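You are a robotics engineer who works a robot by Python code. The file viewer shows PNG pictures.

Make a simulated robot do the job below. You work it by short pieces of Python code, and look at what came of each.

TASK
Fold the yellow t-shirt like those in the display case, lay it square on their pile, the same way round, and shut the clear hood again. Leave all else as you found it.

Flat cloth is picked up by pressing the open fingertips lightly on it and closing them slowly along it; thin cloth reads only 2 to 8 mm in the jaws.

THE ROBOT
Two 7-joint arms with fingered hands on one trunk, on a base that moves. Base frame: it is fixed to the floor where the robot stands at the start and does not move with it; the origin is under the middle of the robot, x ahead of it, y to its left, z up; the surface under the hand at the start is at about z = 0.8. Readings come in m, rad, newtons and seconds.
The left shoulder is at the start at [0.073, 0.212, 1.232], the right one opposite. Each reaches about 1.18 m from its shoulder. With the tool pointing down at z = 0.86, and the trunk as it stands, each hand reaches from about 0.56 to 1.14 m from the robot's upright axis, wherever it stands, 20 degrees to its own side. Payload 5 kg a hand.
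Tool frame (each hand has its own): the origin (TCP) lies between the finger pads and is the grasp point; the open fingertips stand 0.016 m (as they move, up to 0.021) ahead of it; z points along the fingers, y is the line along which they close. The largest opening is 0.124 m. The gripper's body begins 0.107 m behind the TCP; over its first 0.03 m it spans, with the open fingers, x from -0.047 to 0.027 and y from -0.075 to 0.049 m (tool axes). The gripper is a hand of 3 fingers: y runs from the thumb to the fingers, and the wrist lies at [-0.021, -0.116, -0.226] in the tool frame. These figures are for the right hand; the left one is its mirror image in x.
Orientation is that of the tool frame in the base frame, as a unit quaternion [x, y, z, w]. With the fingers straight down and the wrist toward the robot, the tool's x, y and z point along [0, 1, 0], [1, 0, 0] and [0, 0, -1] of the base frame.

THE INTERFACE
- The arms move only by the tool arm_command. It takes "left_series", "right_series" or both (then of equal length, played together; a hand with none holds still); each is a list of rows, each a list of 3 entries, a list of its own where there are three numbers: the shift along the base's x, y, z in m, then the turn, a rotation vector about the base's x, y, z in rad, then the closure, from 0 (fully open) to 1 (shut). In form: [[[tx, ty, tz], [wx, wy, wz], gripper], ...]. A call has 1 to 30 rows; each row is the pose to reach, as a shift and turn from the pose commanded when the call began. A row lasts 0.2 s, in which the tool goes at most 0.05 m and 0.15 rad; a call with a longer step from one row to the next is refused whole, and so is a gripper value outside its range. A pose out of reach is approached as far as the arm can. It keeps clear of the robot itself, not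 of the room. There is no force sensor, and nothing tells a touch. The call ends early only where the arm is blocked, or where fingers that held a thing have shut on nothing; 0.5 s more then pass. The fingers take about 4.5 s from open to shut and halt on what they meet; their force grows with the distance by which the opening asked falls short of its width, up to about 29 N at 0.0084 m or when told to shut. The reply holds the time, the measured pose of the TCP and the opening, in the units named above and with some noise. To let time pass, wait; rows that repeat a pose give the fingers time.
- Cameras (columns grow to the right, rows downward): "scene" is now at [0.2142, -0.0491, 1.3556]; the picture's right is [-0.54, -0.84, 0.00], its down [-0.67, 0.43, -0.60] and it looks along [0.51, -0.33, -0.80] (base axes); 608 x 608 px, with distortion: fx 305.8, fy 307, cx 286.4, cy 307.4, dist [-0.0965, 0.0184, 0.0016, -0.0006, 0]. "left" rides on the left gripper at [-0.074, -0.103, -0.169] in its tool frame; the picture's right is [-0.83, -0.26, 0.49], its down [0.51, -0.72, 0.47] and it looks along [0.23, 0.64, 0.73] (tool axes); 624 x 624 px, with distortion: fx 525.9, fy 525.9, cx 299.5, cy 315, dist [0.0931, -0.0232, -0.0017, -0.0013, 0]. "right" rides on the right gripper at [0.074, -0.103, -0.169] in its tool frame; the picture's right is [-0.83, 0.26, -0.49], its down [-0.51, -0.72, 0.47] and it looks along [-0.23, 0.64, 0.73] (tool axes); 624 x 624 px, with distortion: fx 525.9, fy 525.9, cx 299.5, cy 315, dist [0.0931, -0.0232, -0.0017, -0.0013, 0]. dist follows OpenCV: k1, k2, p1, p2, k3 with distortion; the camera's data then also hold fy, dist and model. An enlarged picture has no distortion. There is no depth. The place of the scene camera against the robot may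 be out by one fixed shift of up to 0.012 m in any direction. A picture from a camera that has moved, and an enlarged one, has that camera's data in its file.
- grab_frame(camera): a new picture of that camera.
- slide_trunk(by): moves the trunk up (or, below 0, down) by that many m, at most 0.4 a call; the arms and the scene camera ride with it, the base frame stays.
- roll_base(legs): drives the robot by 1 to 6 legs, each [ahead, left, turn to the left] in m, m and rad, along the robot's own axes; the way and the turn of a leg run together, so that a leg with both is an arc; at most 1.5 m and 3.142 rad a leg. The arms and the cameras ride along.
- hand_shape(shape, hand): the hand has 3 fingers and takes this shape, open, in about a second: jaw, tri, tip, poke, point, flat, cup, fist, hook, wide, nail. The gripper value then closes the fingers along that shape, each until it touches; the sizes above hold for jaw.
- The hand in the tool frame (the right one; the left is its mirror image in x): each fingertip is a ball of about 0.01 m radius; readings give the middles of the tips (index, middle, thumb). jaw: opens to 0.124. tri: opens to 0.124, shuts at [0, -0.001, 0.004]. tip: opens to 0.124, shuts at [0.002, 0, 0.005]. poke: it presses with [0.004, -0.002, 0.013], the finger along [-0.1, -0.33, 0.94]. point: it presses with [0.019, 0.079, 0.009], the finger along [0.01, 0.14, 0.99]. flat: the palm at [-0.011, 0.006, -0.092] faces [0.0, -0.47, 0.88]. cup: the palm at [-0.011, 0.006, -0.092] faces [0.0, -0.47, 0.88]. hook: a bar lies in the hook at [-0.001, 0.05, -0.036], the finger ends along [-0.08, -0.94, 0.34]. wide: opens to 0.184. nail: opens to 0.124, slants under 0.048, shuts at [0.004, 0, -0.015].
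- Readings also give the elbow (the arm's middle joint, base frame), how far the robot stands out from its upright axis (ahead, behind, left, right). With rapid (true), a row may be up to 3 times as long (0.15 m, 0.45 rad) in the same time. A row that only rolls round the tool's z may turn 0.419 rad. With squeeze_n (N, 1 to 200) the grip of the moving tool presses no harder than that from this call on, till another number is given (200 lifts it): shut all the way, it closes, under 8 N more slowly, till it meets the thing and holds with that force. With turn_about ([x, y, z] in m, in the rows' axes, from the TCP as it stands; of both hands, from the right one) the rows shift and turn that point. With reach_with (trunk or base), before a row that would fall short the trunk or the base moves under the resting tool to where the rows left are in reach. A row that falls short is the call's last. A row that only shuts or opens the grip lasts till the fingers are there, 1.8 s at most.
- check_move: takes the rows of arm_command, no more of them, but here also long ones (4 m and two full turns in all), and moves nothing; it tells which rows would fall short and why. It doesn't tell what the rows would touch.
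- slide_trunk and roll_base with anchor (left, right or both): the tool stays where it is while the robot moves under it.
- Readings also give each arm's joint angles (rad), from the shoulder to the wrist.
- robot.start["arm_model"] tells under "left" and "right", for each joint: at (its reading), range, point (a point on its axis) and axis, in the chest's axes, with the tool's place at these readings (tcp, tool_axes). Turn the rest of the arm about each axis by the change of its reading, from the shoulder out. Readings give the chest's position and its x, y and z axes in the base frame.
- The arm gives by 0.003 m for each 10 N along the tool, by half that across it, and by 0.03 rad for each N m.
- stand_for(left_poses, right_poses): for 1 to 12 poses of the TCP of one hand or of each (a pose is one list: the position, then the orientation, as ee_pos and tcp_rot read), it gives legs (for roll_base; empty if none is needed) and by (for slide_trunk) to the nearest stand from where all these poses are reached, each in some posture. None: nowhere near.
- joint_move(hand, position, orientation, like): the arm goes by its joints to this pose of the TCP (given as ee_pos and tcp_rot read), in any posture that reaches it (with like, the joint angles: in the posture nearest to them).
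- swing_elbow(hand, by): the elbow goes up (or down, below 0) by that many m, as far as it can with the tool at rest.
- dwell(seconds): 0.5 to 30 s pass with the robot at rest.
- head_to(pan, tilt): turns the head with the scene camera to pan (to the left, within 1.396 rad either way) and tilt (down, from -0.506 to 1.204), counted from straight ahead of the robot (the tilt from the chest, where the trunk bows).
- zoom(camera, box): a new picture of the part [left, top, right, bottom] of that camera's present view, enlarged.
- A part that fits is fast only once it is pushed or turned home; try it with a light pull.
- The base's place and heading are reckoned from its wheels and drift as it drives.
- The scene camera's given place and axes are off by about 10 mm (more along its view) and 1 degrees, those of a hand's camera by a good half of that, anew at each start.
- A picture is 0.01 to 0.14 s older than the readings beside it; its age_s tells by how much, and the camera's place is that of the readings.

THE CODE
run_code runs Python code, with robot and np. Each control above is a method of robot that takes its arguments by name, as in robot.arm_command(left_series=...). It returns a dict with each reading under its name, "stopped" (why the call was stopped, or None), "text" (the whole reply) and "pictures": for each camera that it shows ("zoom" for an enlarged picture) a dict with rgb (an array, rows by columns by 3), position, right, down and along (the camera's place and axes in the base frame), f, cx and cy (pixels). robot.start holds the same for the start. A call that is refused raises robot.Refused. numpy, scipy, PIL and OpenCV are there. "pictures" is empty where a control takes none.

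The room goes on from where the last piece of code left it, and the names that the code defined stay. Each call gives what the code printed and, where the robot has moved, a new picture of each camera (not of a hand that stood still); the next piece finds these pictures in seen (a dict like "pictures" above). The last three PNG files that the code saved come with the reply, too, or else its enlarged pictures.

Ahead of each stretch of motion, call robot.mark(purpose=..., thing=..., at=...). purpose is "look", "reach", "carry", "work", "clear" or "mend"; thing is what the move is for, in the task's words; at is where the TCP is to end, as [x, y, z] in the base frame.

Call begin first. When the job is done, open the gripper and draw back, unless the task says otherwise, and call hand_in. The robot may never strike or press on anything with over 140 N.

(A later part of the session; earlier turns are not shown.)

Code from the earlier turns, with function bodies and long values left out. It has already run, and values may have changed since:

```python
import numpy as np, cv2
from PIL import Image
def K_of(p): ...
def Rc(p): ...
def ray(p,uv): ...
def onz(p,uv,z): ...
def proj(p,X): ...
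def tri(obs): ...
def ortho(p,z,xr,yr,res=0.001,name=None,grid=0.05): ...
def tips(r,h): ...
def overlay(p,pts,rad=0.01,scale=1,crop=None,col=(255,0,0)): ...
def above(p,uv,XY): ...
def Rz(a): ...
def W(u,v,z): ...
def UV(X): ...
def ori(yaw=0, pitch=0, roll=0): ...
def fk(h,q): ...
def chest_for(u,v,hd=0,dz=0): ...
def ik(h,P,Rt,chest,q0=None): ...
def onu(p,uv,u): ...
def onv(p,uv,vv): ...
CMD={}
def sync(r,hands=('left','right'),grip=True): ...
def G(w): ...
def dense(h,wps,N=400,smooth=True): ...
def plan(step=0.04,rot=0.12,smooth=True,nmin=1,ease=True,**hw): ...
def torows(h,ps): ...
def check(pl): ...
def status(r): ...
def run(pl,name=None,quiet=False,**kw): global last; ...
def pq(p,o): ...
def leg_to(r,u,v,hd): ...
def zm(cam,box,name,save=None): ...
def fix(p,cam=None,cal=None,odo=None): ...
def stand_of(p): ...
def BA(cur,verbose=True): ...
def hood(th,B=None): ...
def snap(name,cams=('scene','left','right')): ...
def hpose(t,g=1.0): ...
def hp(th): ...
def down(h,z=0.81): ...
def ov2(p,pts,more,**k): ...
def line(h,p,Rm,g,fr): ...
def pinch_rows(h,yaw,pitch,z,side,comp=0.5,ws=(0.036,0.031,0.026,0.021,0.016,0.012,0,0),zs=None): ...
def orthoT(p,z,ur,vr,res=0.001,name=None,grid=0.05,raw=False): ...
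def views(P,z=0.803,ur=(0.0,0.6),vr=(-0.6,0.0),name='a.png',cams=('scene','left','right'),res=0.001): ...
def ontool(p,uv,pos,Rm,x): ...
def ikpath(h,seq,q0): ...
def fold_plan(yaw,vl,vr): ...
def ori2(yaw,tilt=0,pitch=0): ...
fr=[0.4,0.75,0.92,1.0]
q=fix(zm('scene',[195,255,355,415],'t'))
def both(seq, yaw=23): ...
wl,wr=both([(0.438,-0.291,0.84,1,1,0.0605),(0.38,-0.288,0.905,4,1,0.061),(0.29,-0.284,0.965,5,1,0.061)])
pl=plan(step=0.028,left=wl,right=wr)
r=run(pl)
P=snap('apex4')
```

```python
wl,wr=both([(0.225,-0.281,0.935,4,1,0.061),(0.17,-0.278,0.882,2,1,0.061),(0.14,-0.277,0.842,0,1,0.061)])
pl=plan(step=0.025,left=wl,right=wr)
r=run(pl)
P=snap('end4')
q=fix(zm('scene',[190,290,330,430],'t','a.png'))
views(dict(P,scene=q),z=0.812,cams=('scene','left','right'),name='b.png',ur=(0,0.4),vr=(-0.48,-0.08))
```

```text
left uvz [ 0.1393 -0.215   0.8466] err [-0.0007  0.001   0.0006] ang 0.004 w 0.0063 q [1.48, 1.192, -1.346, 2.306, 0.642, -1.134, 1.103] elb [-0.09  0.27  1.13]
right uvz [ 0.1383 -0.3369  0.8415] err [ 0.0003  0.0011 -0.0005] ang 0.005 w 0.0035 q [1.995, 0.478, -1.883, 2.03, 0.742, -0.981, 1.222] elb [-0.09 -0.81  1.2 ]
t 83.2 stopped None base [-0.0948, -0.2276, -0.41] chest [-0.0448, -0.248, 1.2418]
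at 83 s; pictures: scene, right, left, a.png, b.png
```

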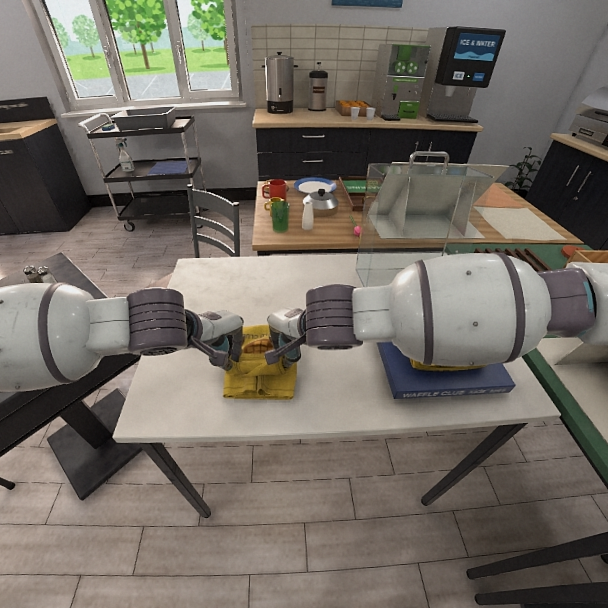

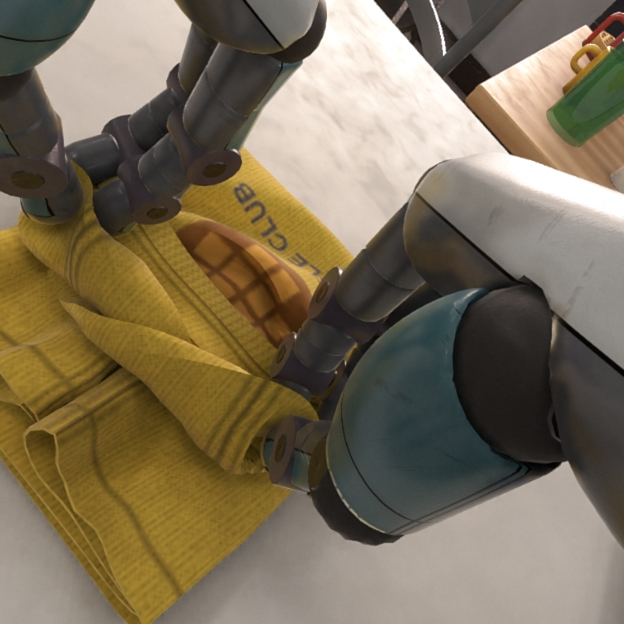

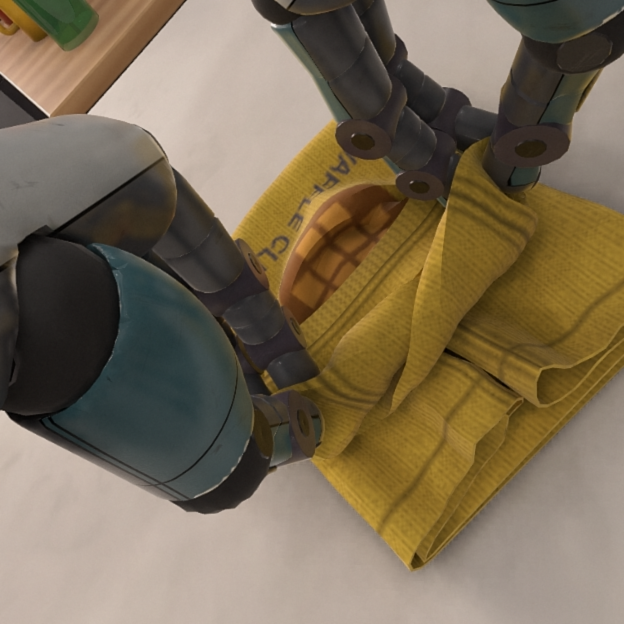

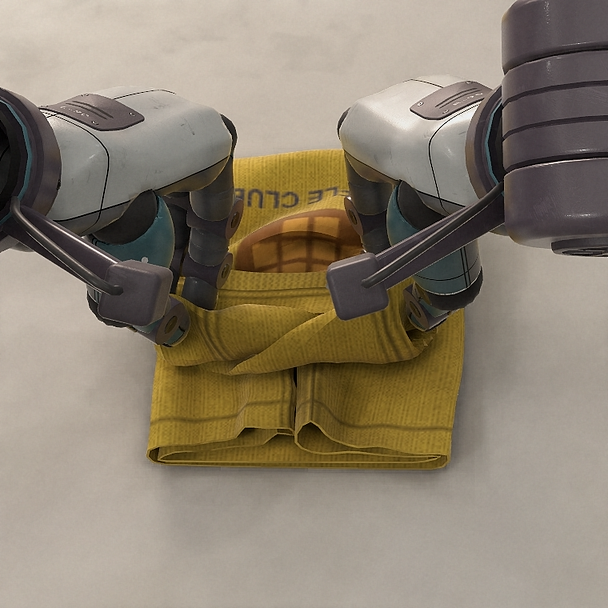

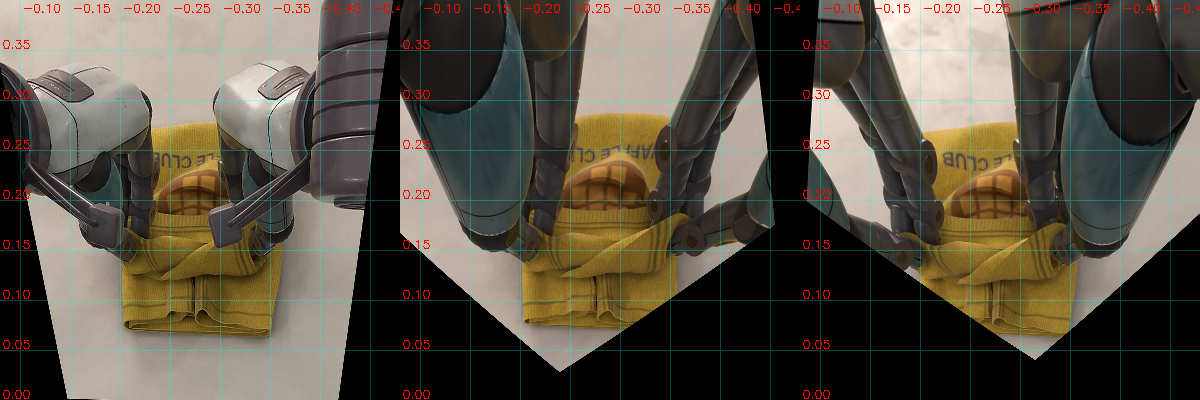

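```python
robot.mark(purpose='work',thing='lay the collar flat',at=list(W(0.03,-0.277,0.845)))
seq=[(0.137,-0.277,0.842,-4,G(0.014),0.061),(0.132,-0.277,0.843,-8,G(0.021),0.061),(0.125,-0.277,0.844,-12,G(0.028),0.060),(0.116,-0.277,0.845,-16,G(0.035),0.060),(0.105,-0.277,0.845,-18,G(0.04),0.060),(0.092,-0.277,0.845,-18,G(0.04),0.060)]
wl,wr=both(seq)
r=run({'left':wl,'right':wr})
P=snap('sw4')
q=fix(zm('scene',[190,300,330,440],'t','a.png'))
```

```text
left uvz [ 0.0921 -0.2162  0.8496] err [0.0001 0.0008 0.0006] ang 0.005 w 0.0408 q [1.532, 1.182, -1.326, 2.264, 1.038, -1.199, 0.997] elb [-0.08  0.27  1.13]
right uvz [ 0.0899 -0.3365  0.8455] err [-0.0001  0.0005  0.0005] ang 0.002 w 0.0372 q [2.058, 0.457, -1.89, 1.983, 1.189, -0.981, 1.051] elb [-0.08 -0.8   1.22]
t 85.4 stopped None base [-0.0948, -0.2276, -0.41] chest [-0.0448, -0.2481, 1.2416]
at 85 s; pictures: scene, right, left, a.png
```

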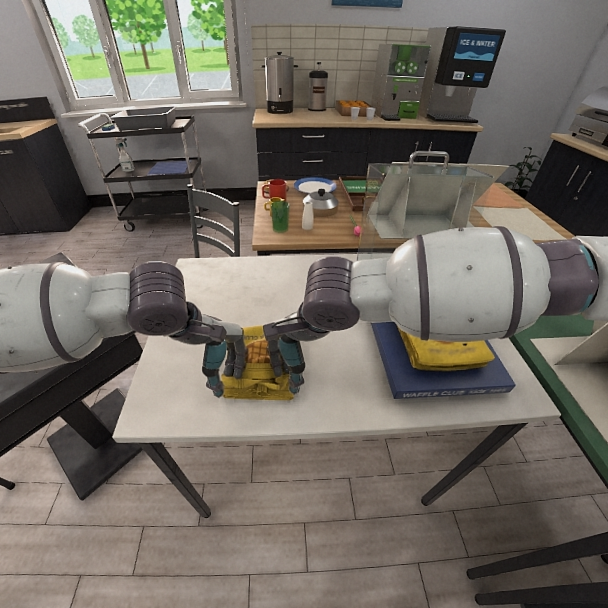

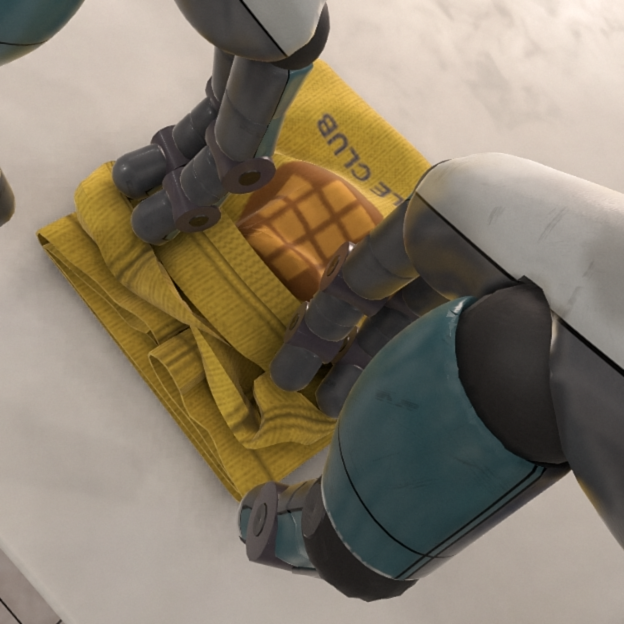

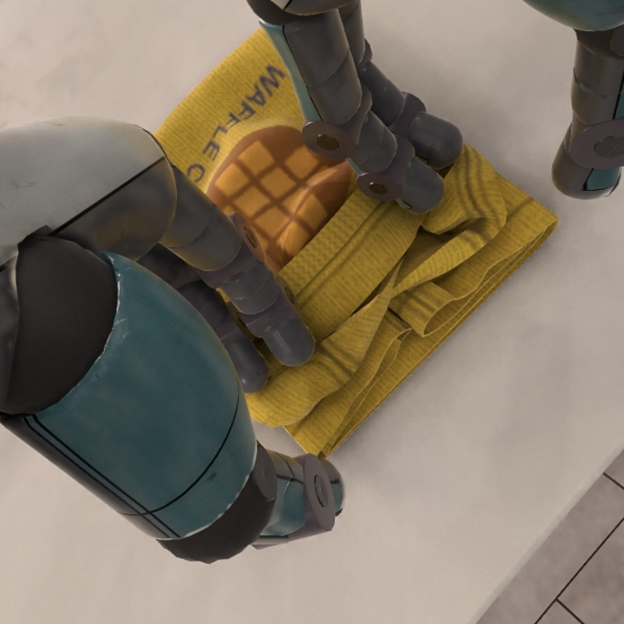

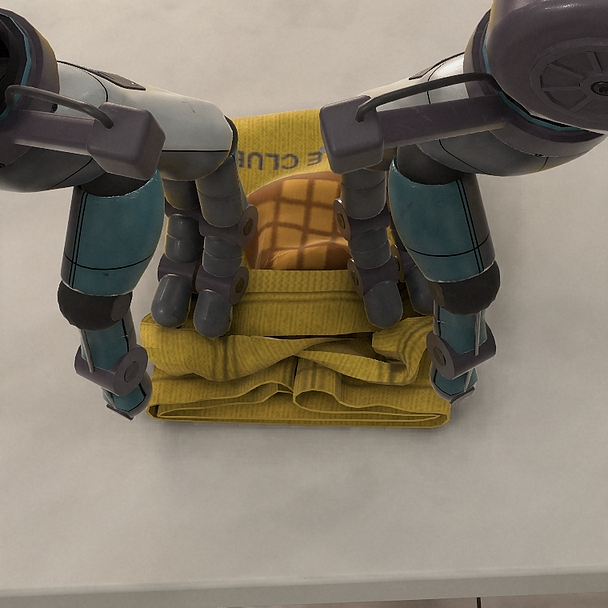

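```python
seq=[(0.082,-0.277,0.844,-19,G(0.04),0.060),(0.069,-0.277,0.843,-20,G(0.04),0.060),(0.056,-0.277,0.842,-21,G(0.04),0.060),(0.043,-0.277,0.841,-22,G(0.04),0.060),(0.030,-0.277,0.840,-23,G(0.04),0.060),(0.018,-0.277,0.840,-24,G(0.04),0.061),(0.010,-0.277,0.847,-25,G(0.04),0.064),(0.010,-0.277,0.865,-26,G(0.04),0.075),(0.02,-0.277,0.885,-26,G(0.04),0.10)]
wl,wr=both(seq)
pl={'left':wl,'right':wr}; c=check(pl)
if 'every row is in reach' in c['text']:
    r=run(pl)
    P=snap('sw5')
    q=fix(zm('scene',[190,300,330,440],'t','a.png'))
    views(dict(P,scene=q),z=0.815,cams=('scene','left','right'),name='b.png',ur=(-0.02,0.38),vr=(-0.48,-0.08))
```

```text
9 rows; every row is in reach
left fingertips at the last pose, as now bent (base frame): [[0.441, -0.218, 0.874], [0.452, -0.196, 0.87], [0.4, -0.179, 0.898]]
right fingertips at the last pose, as now bent (base frame): [[0.411, -0.376, 0.87], [0.416, -0.4, 0.866], [0.361, -0.399, 0.894]]
left uvz [ 0.0205 -0.1763  0.8893] err [0.0005 0.0007 0.0003] ang 0.002 w 0.0408 q [1.555, 1.321, -1.295, 2.386, 1.25, -1.244, 0.97] elb [-0.12  0.3   1.17]
right uvz [ 0.0183 -0.3762  0.8846] err [ 0.0003  0.0008 -0.0004] ang 0.002 w 0.0372 q [2.115, 0.581, -1.878, 2.124, 1.374, -1.04, 0.998] elb [-0.12 -0.84  1.25]
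t 87.8 stopped None base [-0.0948, -0.2276, -0.41] chest [-0.044, -0.2481, 1.242]
at 88 s; pictures: scene, right, left, a.png, b.png
```

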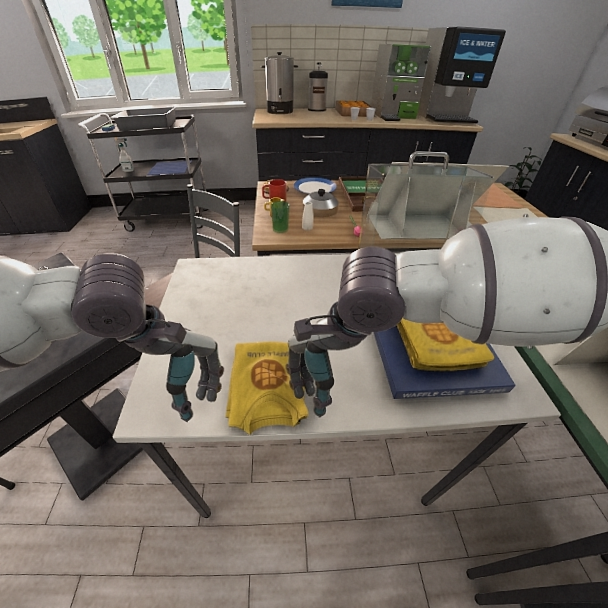

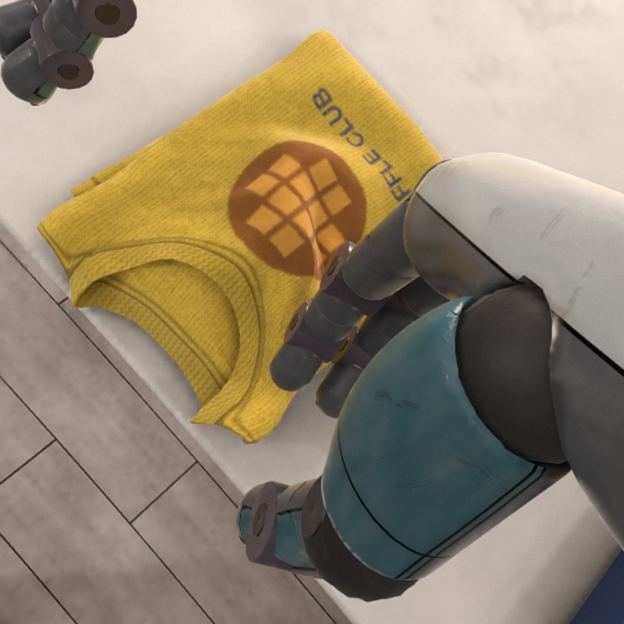

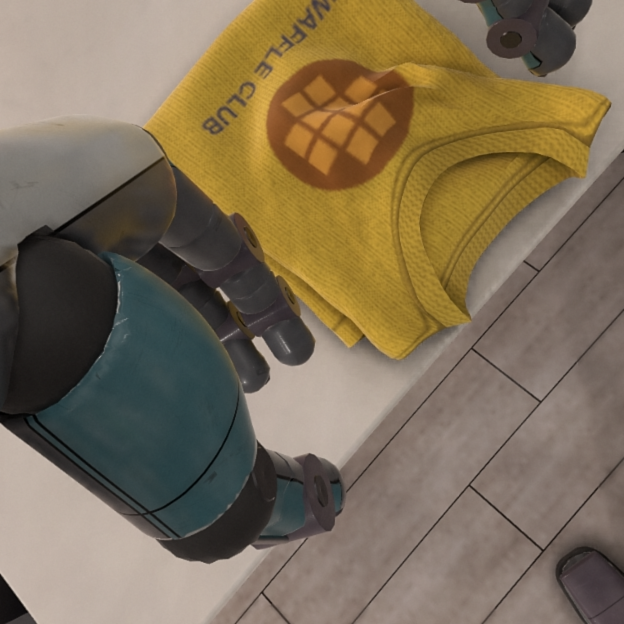

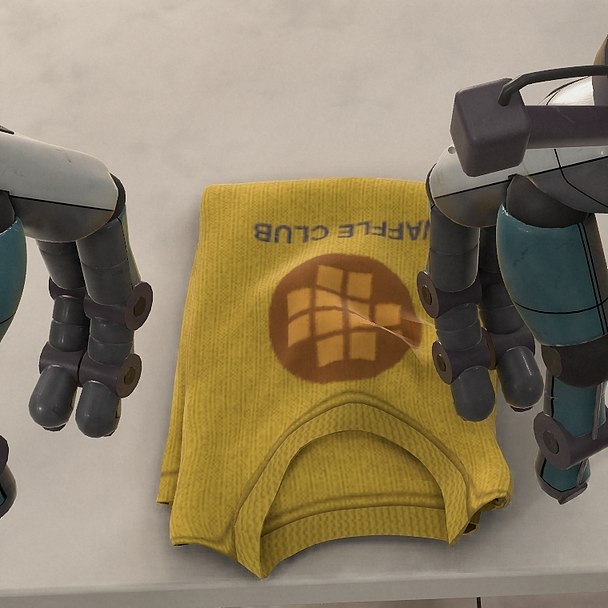

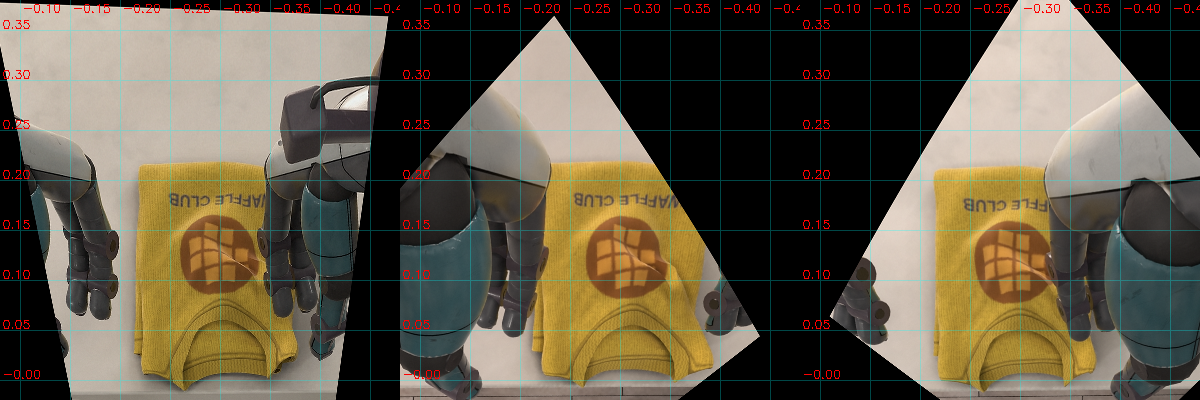

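```python
def sim_turn(c0,r0_,alpha,cc=0.073,ds=0.001):
    c=np.array(c0,float); th=0; s=0; out=[]
    while th<np.pi and s<1:
        rr=Rz(th)[:2,:2]@np.array(r0_); a=np.radians(alpha(s,np.degrees(th))); d=Rz(a)[:2,:2]@rr/np.linalg.norm(rr)
        out.append((s,np.degrees(th),*c,*(c+rr))); c=c+d*ds; th+=ds*(rr[0]*d[1]-rr[1]*d[0])/cc**2; s+=ds
    return np.array(out)
for al in (lambda s,t:np.interp(s,[0,0.05,0.16,0.22],[20,8,12,60]),lambda s,t:np.interp(s,[0,0.03,0.12,0.18],[25,8,15,65])):
    o=sim_turn((0.11,-0.285),(0.082,-0.055),al); print(np.round(o[::30],3),np.round(o[-1],3))
wl=[(W(0.07,-0.185,0.90),ori2(-55,-15),G(0.042)),(W(0.14,-0.23,0.90),ori(-110),G(0.042)),(W(0.18,-0.30,0.89),ori(-165),G(0.042)),(W(0.19,-0.338,0.862),ori(-203),G(0.042))]
wr=[(W(0.025,-0.43,0.895),ori2(23,-20),G(0.04)),(W(0.035,-0.48,0.905),ori2(23,-12),G(0.042)),(W(0.04,-0.50,0.91),ori2(23,-8),G(0.042)),(W(0.04,-0.50,0.91),ori2(23,-8),G(0.042))]
pl=plan(step=0.045,rot=0.14,left=wl,right=wr); c=check(pl)
```

```text
[[  0.      0.      0.11   -0.285   0.192  -0.34 ]
 [  0.03    9.05    0.139  -0.292   0.229  -0.333]
 [  0.06   14.433   0.169  -0.298   0.262  -0.331]
 [  0.09   19.355   0.198  -0.302   0.294  -0.327]
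 [  0.12   24.875   0.228  -0.303   0.326  -0.319]
 [  0.15   30.992   0.258  -0.301   0.357  -0.305]
 [  0.18   40.262   0.286  -0.291   0.385  -0.28 ]
 [  0.21   60.414   0.303  -0.268   0.392  -0.223]
 [  0.24   87.554   0.299  -0.238   0.358  -0.159]
 [  0.27  115.135   0.281  -0.215   0.296  -0.117]
 [  0.3   142.716   0.254  -0.202   0.222  -0.108]
 [  0.33  170.297   0.225  -0.203   0.153  -0.135]] [  0.34  179.49    0.215  -0.206   0.134  -0.151]
[[  0.      0.      0.11   -0.285   0.192  -0.34 ]
 [  0.03    9.162   0.139  -0.291   0.229  -0.332]
 [  0.06   14.214   0.169  -0.298   0.262  -0.331]
 [  0.09   20.542   0.198  -0.301   0.294  -0.323]
 [  0.12   28.135   0.228  -0.299   0.326  -0.308]
 [  0.15   42.521   0.254  -0.285   0.352  -0.27 ]
 [  0.18   67.447   0.263  -0.258   0.346  -0.203]
 [  0.21   96.311   0.252  -0.23    0.298  -0.143]
 [  0.24  125.174   0.229  -0.212   0.226  -0.113]
 [  0.27  154.038   0.199  -0.207   0.15   -0.121]] [  0.296 179.054   0.175  -0.214   0.094  -0.158]
24 rows; every row is in reach
left fingertips at the last pose, as now bent (base frame): [[0.545, -0.358, 0.857], [0.532, -0.379, 0.857], [0.592, -0.399, 0.858]]
right fingertips at the last pose, as now bent (base frame): [[0.416, -0.501, 0.902], [0.423, -0.525, 0.9], [0.36, -0.524, 0.91]]
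at 88 s; pictures: scene
```

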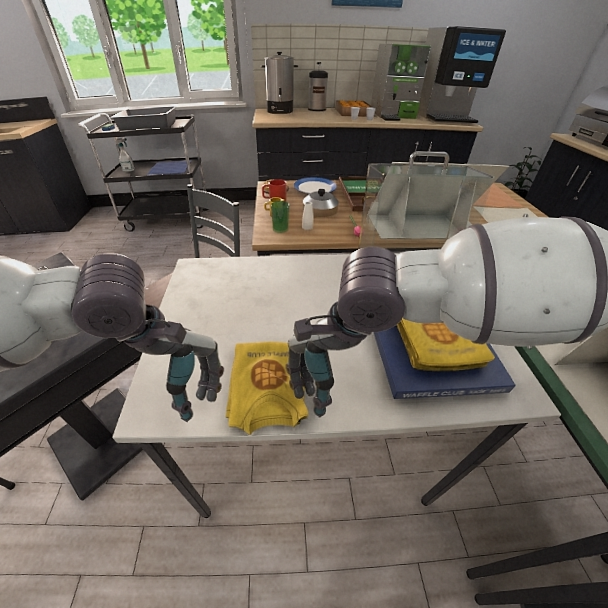

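```python
robot.mark(purpose='reach',thing='fold of the folded t-shirt',at=list(W(0.19,-0.338,0.82)))
r=run(pl)
P=snap('hov5')
q=fix(zm('scene',[200,310,330,440],'t','b.png'))
Image.fromarray(np.hstack([ov2(P['left'],[],down('left',0.815))[:608],ov2(q,[],down('left',0.815))])).save('a.png')
views(dict(P,scene=q),z=0.815,cams=('scene','left','right'),name='c.png',ur=(-0.02,0.38),vr=(-0.48,-0.08))
print(UV(tips(r,'left')))
```

```text
left uvz [ 0.1901 -0.3375  0.8626] err [0.0001 0.0005 0.0006] ang 0.006 w 0.0415 q [1.904, 0.515, -1.651, 1.459, 1.925, -1.861, -2.314] elb [ 0.1  -0.01  1.17]
right uvz [ 0.0401 -0.4985  0.9105] err [0.0001 0.0015 0.0005] ang 0.006 w 0.0405 q [2.149, 0.899, -1.894, 2.272, 1.084, -0.951, 0.908] elb [-0.24 -0.94  1.25]
t 93.8 stopped None base [-0.0948, -0.2276, -0.41] chest [-0.0446, -0.2482, 1.2421]
[[ 0.1661 -0.3179  0.8577]
 [ 0.1552 -0.3401  0.858 ]
 [ 0.2192 -0.3499  0.858 ]]
at 94 s; pictures: scene, right, left, b.png, a.png, c.png
```

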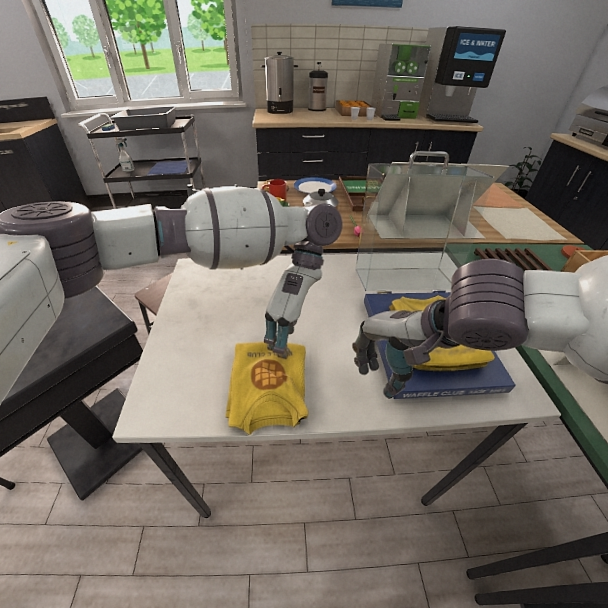

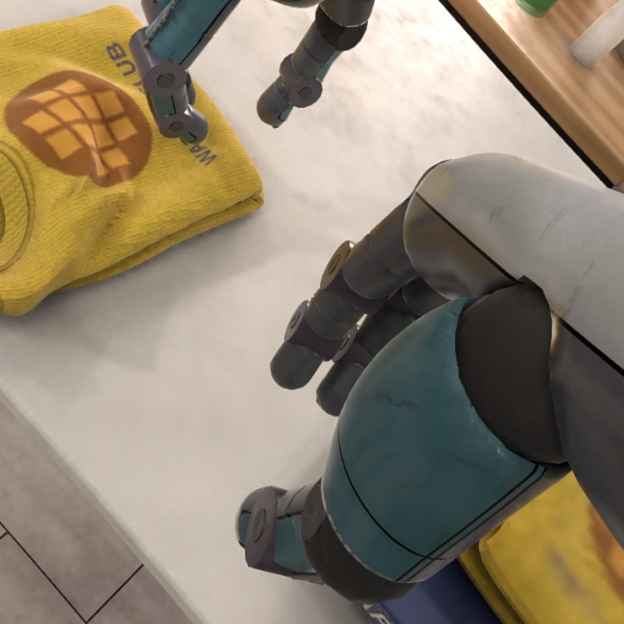

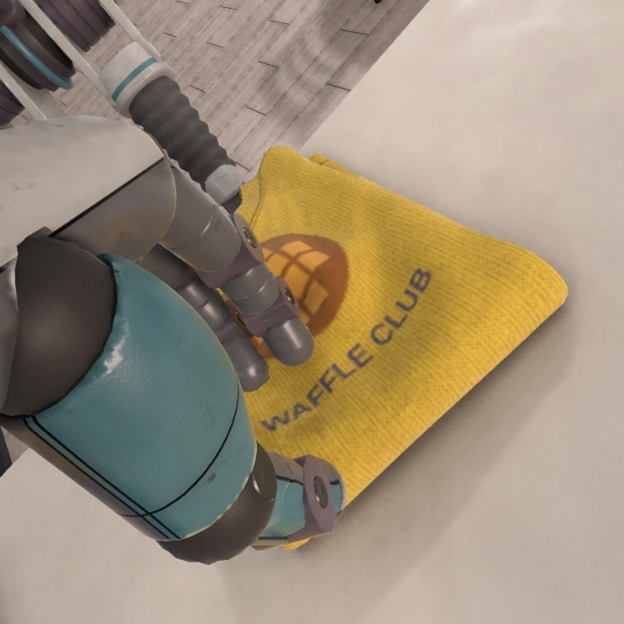

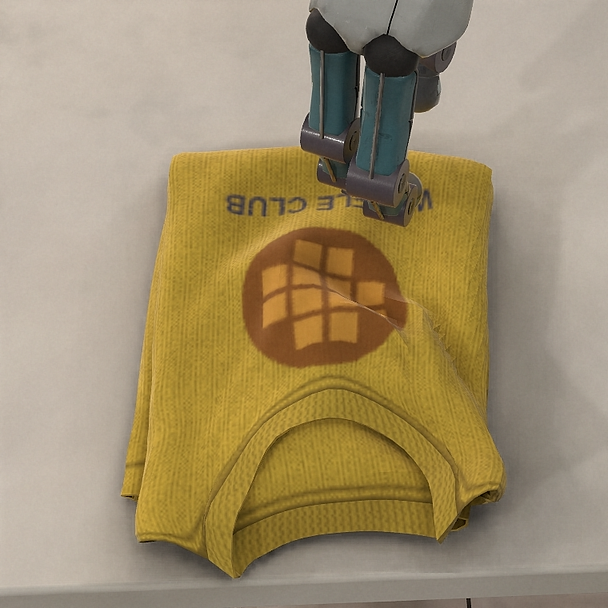

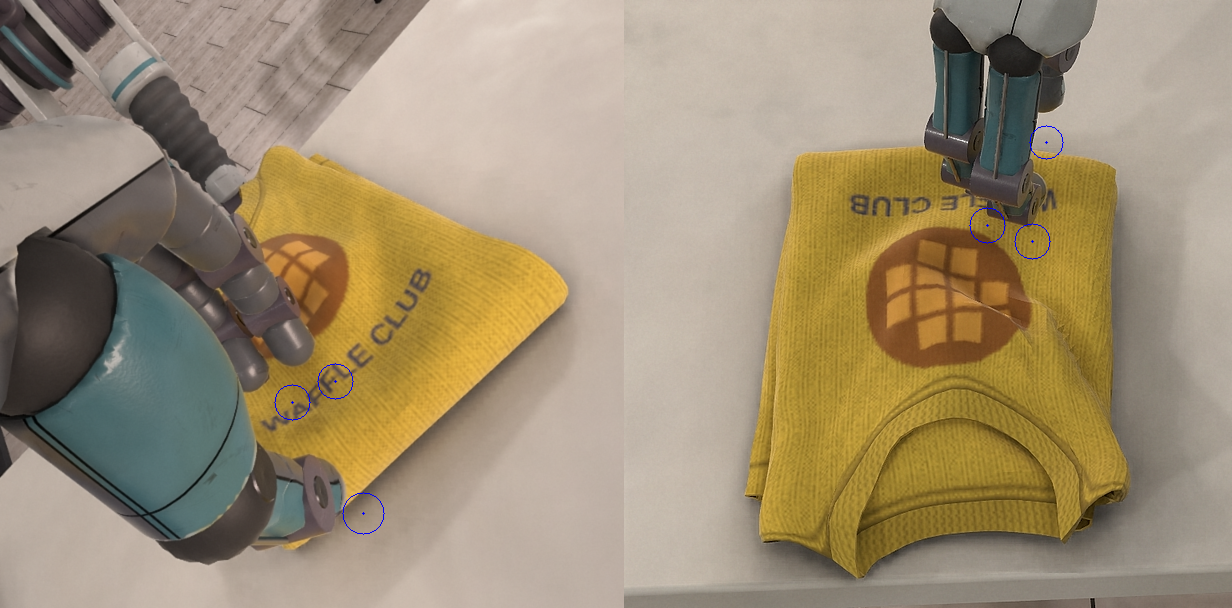

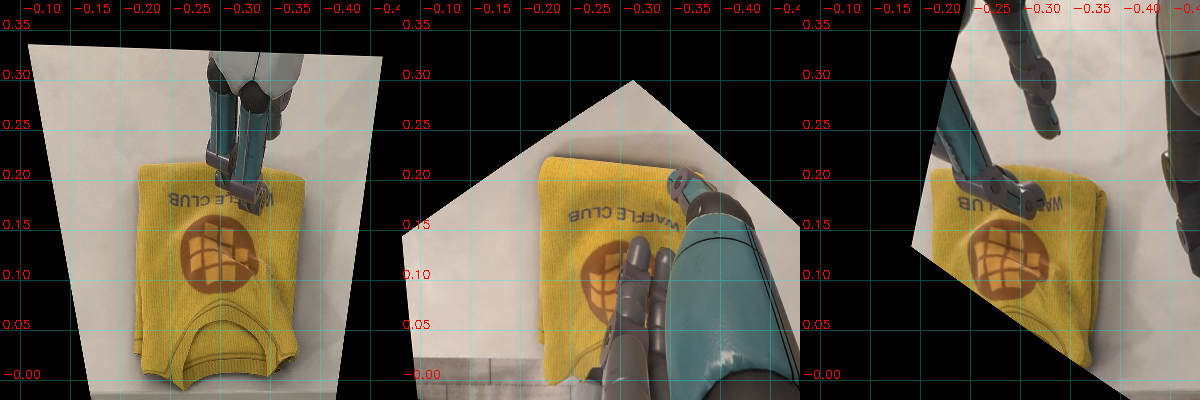

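```python
fr=[0.4,0.75,0.92,1.0]
r=run({'left':line('left',W(0.178,-0.350,0.8205),ori(-203,1),G(0.037),fr)})
print(r['left_fingertips'])
P=snap('dn5')
zm('right',[100,50,320,270],'t','a.png');zm('left',[200,300,440,540],'t','b.png');
```

```text
left uvz [ 0.1778 -0.3488  0.8237] err [-0.0002  0.0012  0.0032] ang 0.005 w 0.035 q [1.902, 0.48, -1.737, 1.436, 1.944, -1.784, -2.334] elb [ 0.1  -0.03  1.16]
right uvz [ 0.0388 -0.4993  0.9105] err [-0.0012  0.0007  0.0005] ang 0.004 w 0.0405 q [2.149, 0.901, -1.894, 2.272, 1.084, -0.949, 0.908] elb [-0.24 -0.94  1.25]
t 95.0 stopped None base [-0.0948, -0.2276, -0.41] chest [-0.0454, -0.2478, 1.2421]
[[-0.0092, 0.0254, 0.0034], [0.0156, 0.0257, 0.0044], [0.0003, -0.0238, 0.0022]]
at 95 s; pictures: scene, left, a.png, b.png
```

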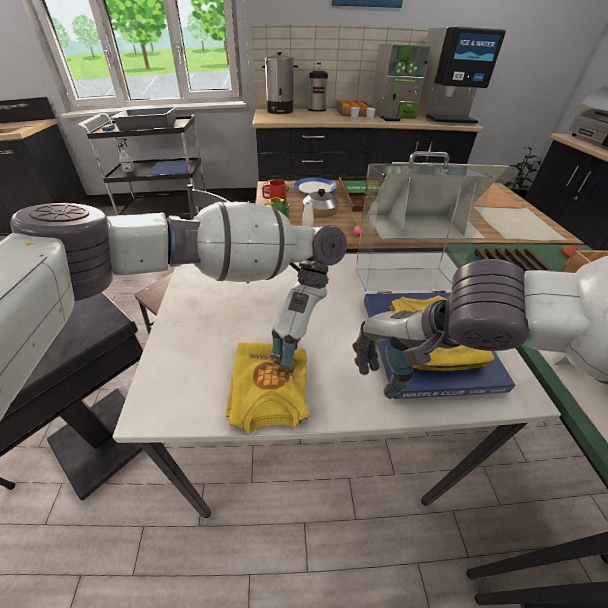

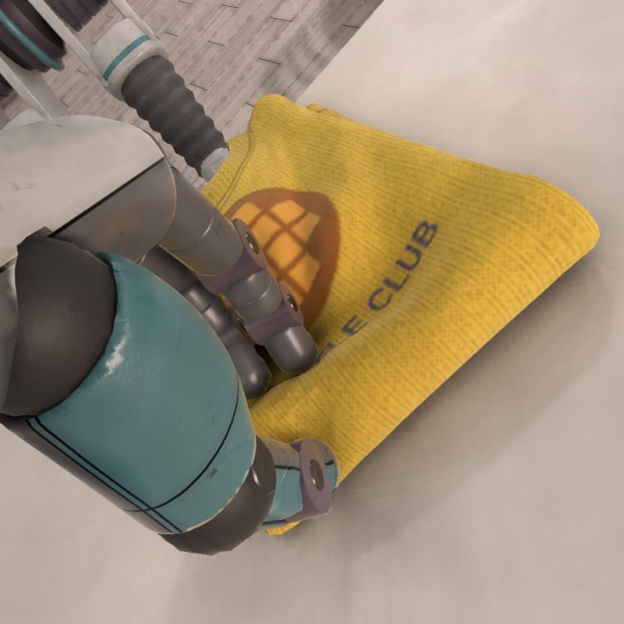

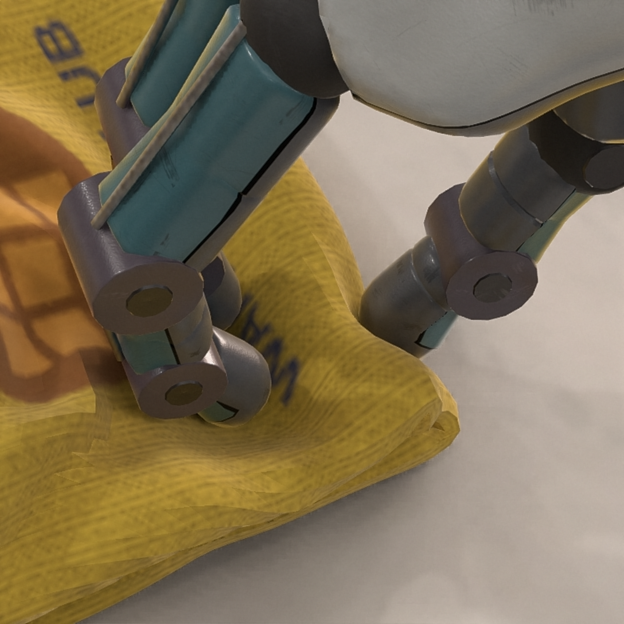

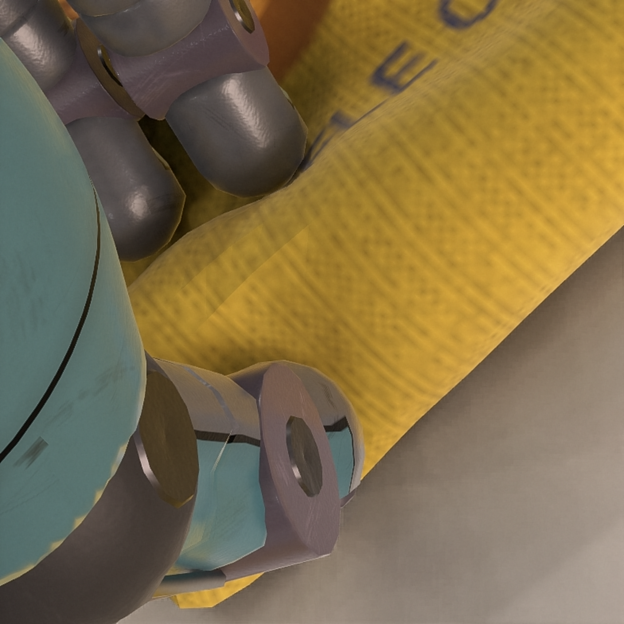

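```python
robot.mark(purpose='work',thing='turn the folded t-shirt the same way round as the pile',at=list(W(0.135,-0.17,0.83)))
r=run({'left':pinch_rows('left',-203,1,0.8215,+1,comp=0.0,ws=(0.037,0.031,0.025,0.019,0.013,0,0))},squeeze_n=22)
print(r['left_fingertips'])
P=snap('cl5')
zm('right',[100,50,320,270],'t','a.png');zm('left',[200,300,440,540],'t','b.png');
o=sim_turn((0.108,-0.293),(0.072,-0.057),lambda s,t:np.interp(s,[0,0.03,0.14,0.20],[22,8,14,62])); print(np.round(o[::20],3),np.round(o[-1],3))
```

```text
left uvz [ 0.1778 -0.3492  0.8239] err [-0.0002  0.0008  0.0024] ang 0.004 w 0.014 q [1.902, 0.48, -1.735, 1.44, 1.943, -1.782, -2.33] elb [ 0.1  -0.03  1.16]
right uvz [ 0.039  -0.4993  0.9105] err [-0.001   0.0007  0.0005] ang 0.004 w 0.0405 q [2.149, 0.901, -1.894, 2.272, 1.084, -0.951, 0.906] elb [-0.24 -0.94  1.25]
t 96.9 stopped None base [-0.0948, -0.2276, -0.41] chest [-0.0452, -0.2478, 1.242]
[[-0.0085, 0.0141, 0.0045], [0.0155, 0.0162, 0.0036], [-0.0029, -0.009, 0.0007]]
[[  0.      0.      0.108  -0.293   0.18   -0.35 ]
 [  0.02    5.953   0.127  -0.299   0.205  -0.348]
 [  0.04    9.179   0.146  -0.306   0.226  -0.351]
 [  0.06   12.29    0.165  -0.313   0.247  -0.353]
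 [  0.08   15.772   0.184  -0.318   0.269  -0.353]
 [  0.1    19.622   0.204  -0.321   0.291  -0.351]
 [  0.12   23.841   0.224  -0.323   0.313  -0.346]
 [  0.14   28.427   0.244  -0.322   0.334  -0.338]
 [  0.16   35.672   0.263  -0.317   0.355  -0.321]
 [  0.18   47.682   0.278  -0.304   0.369  -0.29 ]
 [  0.2    63.524   0.285  -0.286   0.368  -0.247]
 [  0.22   80.96    0.283  -0.266   0.35   -0.204]
 [  0.24   98.395   0.275  -0.248   0.321  -0.168]
 [  0.26  115.831   0.262  -0.232   0.282  -0.143]
 [  0.28  133.266   0.245  -0.222   0.237  -0.13 ]
 [  0.3   150.702   0.226  -0.217   0.191  -0.132]
 [  0.32  168.137   0.206  -0.218   0.147  -0.147]] [  0.333 179.47    0.194  -0.221   0.122  -0.164]
at 97 s; pictures: scene, left, a.png, b.png
```

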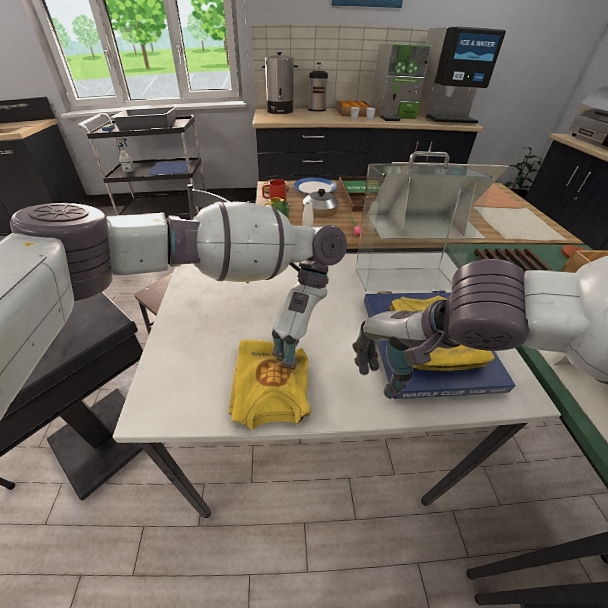

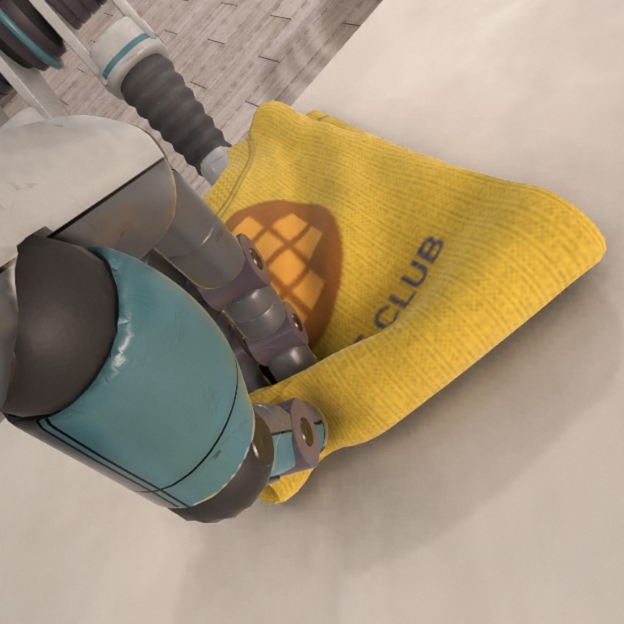

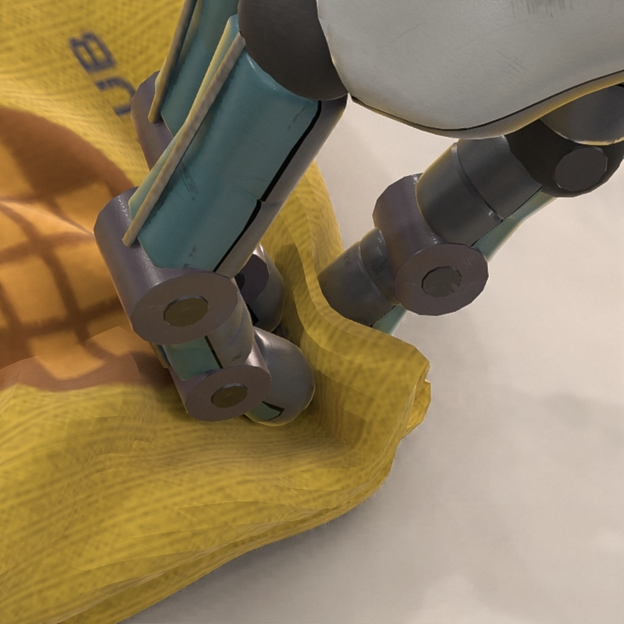

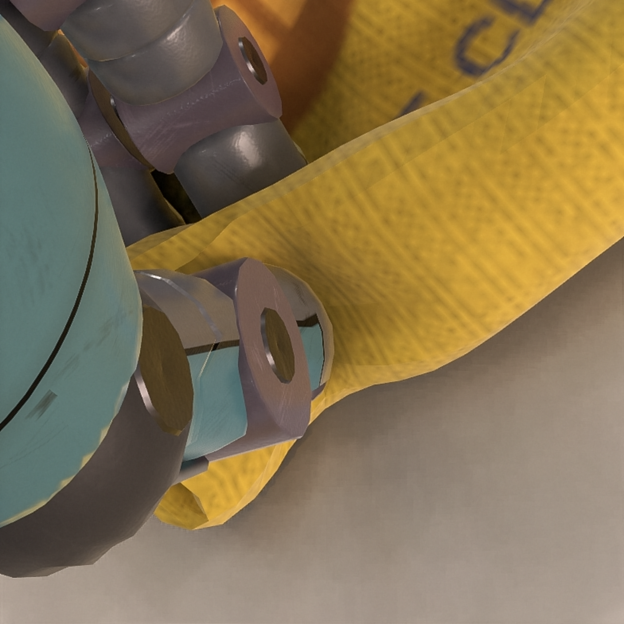

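```python
def turn_wps(o,t0,t1,z=0.830,off=(0,0)):
    out=[]
    for row in o[10::12]:
        if t0<row[1]<t1: out.append((W(row[4]+off[0],row[5]+off[1],z),ori(-203+row[1],0),1))
    i=np.argmin(abs(o[:,1]-t1)); row=o[i]; out.append((W(row[4]+off[0],row[5]+off[1],z),ori(-203+t1,0),1))
    return out
wl=turn_wps(o,0,70,off=(-0.002,0))
pl=plan(step=0.025,rot=0.11,left=wl); c=check(pl)
if 'every row is in reach' in c['text']:
    r=run(pl)
    P=snap('turn1')
    q=fix(zm('scene',[185,270,345,430],'t','b.png'))
    views(dict(P,scene=q),z=0.815,cams=('scene','left'),name='c.png',ur=(0.05,0.5),vr=(-0.52,-0.07))
```

```text
14 rows; every row is in reach
left fingertips at the last pose, as now bent (base frame): [[0.736, -0.307, 0.826], [0.749, -0.327, 0.826], [0.758, -0.298, 0.829]]
left uvz [ 0.3611 -0.2311  0.8312] err [-0.0001  0.0001  0.0012] ang 0.003 w 0.0065 q [1.852, 0.648, -1.599, 0.993, 2.157, -1.496, -1.82] elb [0.08 0.05 1.15]
right uvz [ 0.0394 -0.4997  0.91  ] err [-0.0006  0.0003  0.    ] ang 0.006 w 0.0405 q [2.147, 0.901, -1.895, 2.272, 1.082, -0.949, 0.908] elb [-0.24 -0.94  1.25]
t 100.4 stopped None base [-0.0948, -0.2276, -0.41] chest [-0.0445, -0.2484, 1.2421]
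at 100 s; pictures: scene, left, b.png, c.png
```

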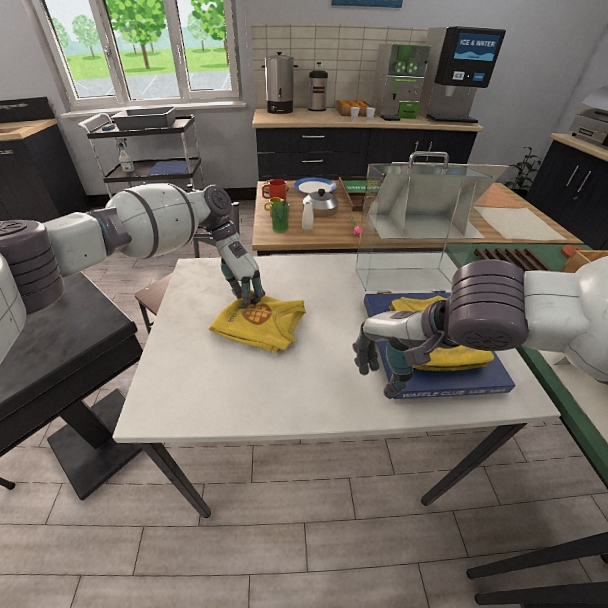

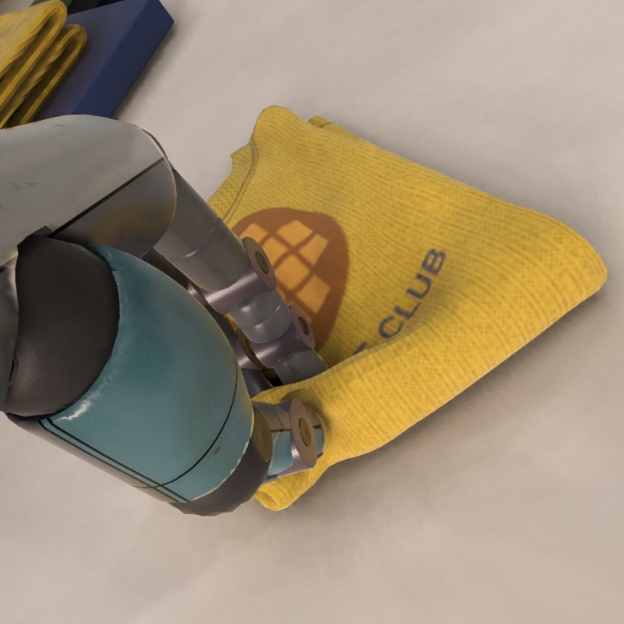

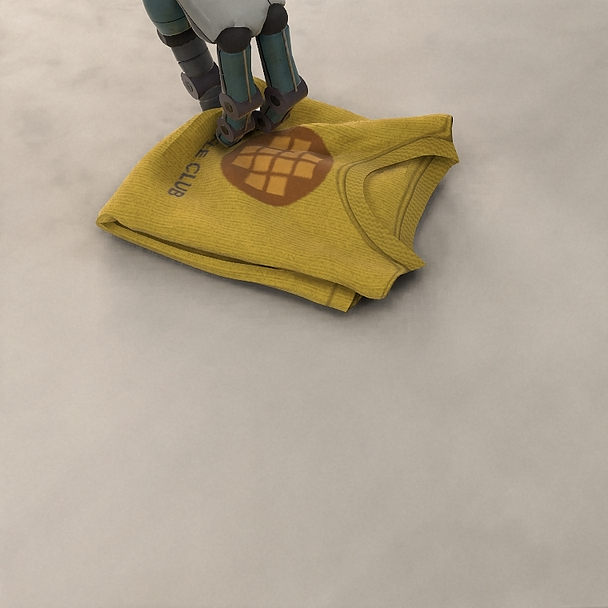

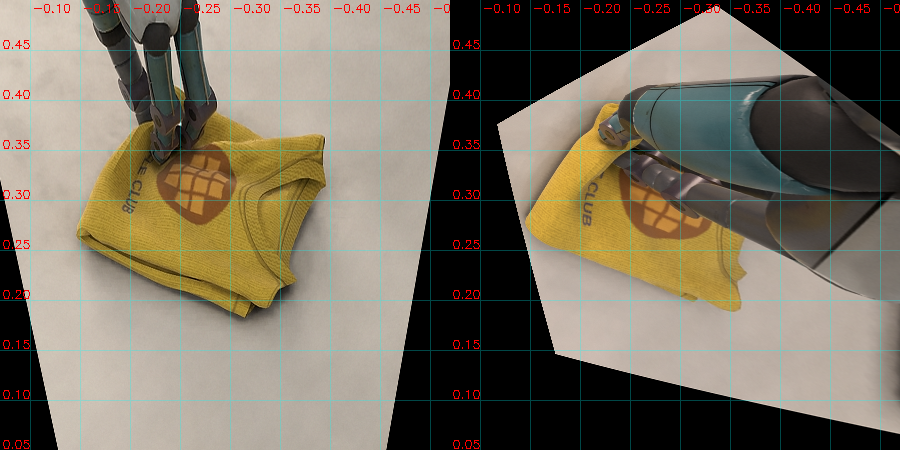

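```python
wl=[]
for t in [85,100,115,130,145,160,170,180]:
    u_=np.interp(t,o[:,1],o[:,4]); v_=np.interp(t,o[:,1],o[:,5]); f=(t-70)/110
    wl.append((W(u_-0.002+0.015*f,v_-0.035*f,0.830),ori(-203+t,0),1))
a0=UV(CMD['right'][0]); a1=np.array([0.125,-0.345,0.885])
wr=[(W(*(a0+(a1-a0)*f)),ori2(23,-8*(1-f)),G(0.039)) for f in [0,0.02,0.08,0.2,0.4,0.65,0.85,1]]
pl=plan(step=0.028,rot=0.12,left=wl,right=wr); c=check(pl)
if 'every row is in reach' in c['text']:
    r=run(pl)
    P=snap('turn2')
    q=fix(zm('scene',[175,270,335,430],'t','b.png'))
    views(dict(P,scene=q),z=0.815,cams=('scene','left','right'),name='c.png',ur=(0.02,0.42),vr=(-0.47,-0.07))
```

```text
17 rows; every row is in reach
left fingertips at the last pose, as now bent (base frame): [[0.54, -0.251, 0.825], [0.555, -0.23, 0.825], [0.526, -0.23, 0.828]]
right fingertips at the last pose, as now bent (base frame): [[0.527, -0.362, 0.88], [0.534, -0.386, 0.88], [0.469, -0.386, 0.881]]
left uvz [ 0.1355 -0.1983  0.8309] err [0.0002 0.0005 0.0009] ang 0.006 w 0.0047 q [1.768, 1.234, -1.716, 2.304, 0.597, -1.016, 1.21] elb [-0.08  0.28  1.17]
right uvz [ 0.1247 -0.3439  0.8852] err [-0.0003  0.0011  0.0002] ang 0.005 w 0.0385 q [2.042, 0.517, -1.838, 2.101, 0.806, -1.03, 1.203] elb [-0.1  -0.82  1.22]
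t 104.2 stopped None base [-0.0948, -0.2276, -0.41] chest [-0.0445, -0.2481, 1.2414]
at 104 s; pictures: scene, right, left, b.png, c.png
```

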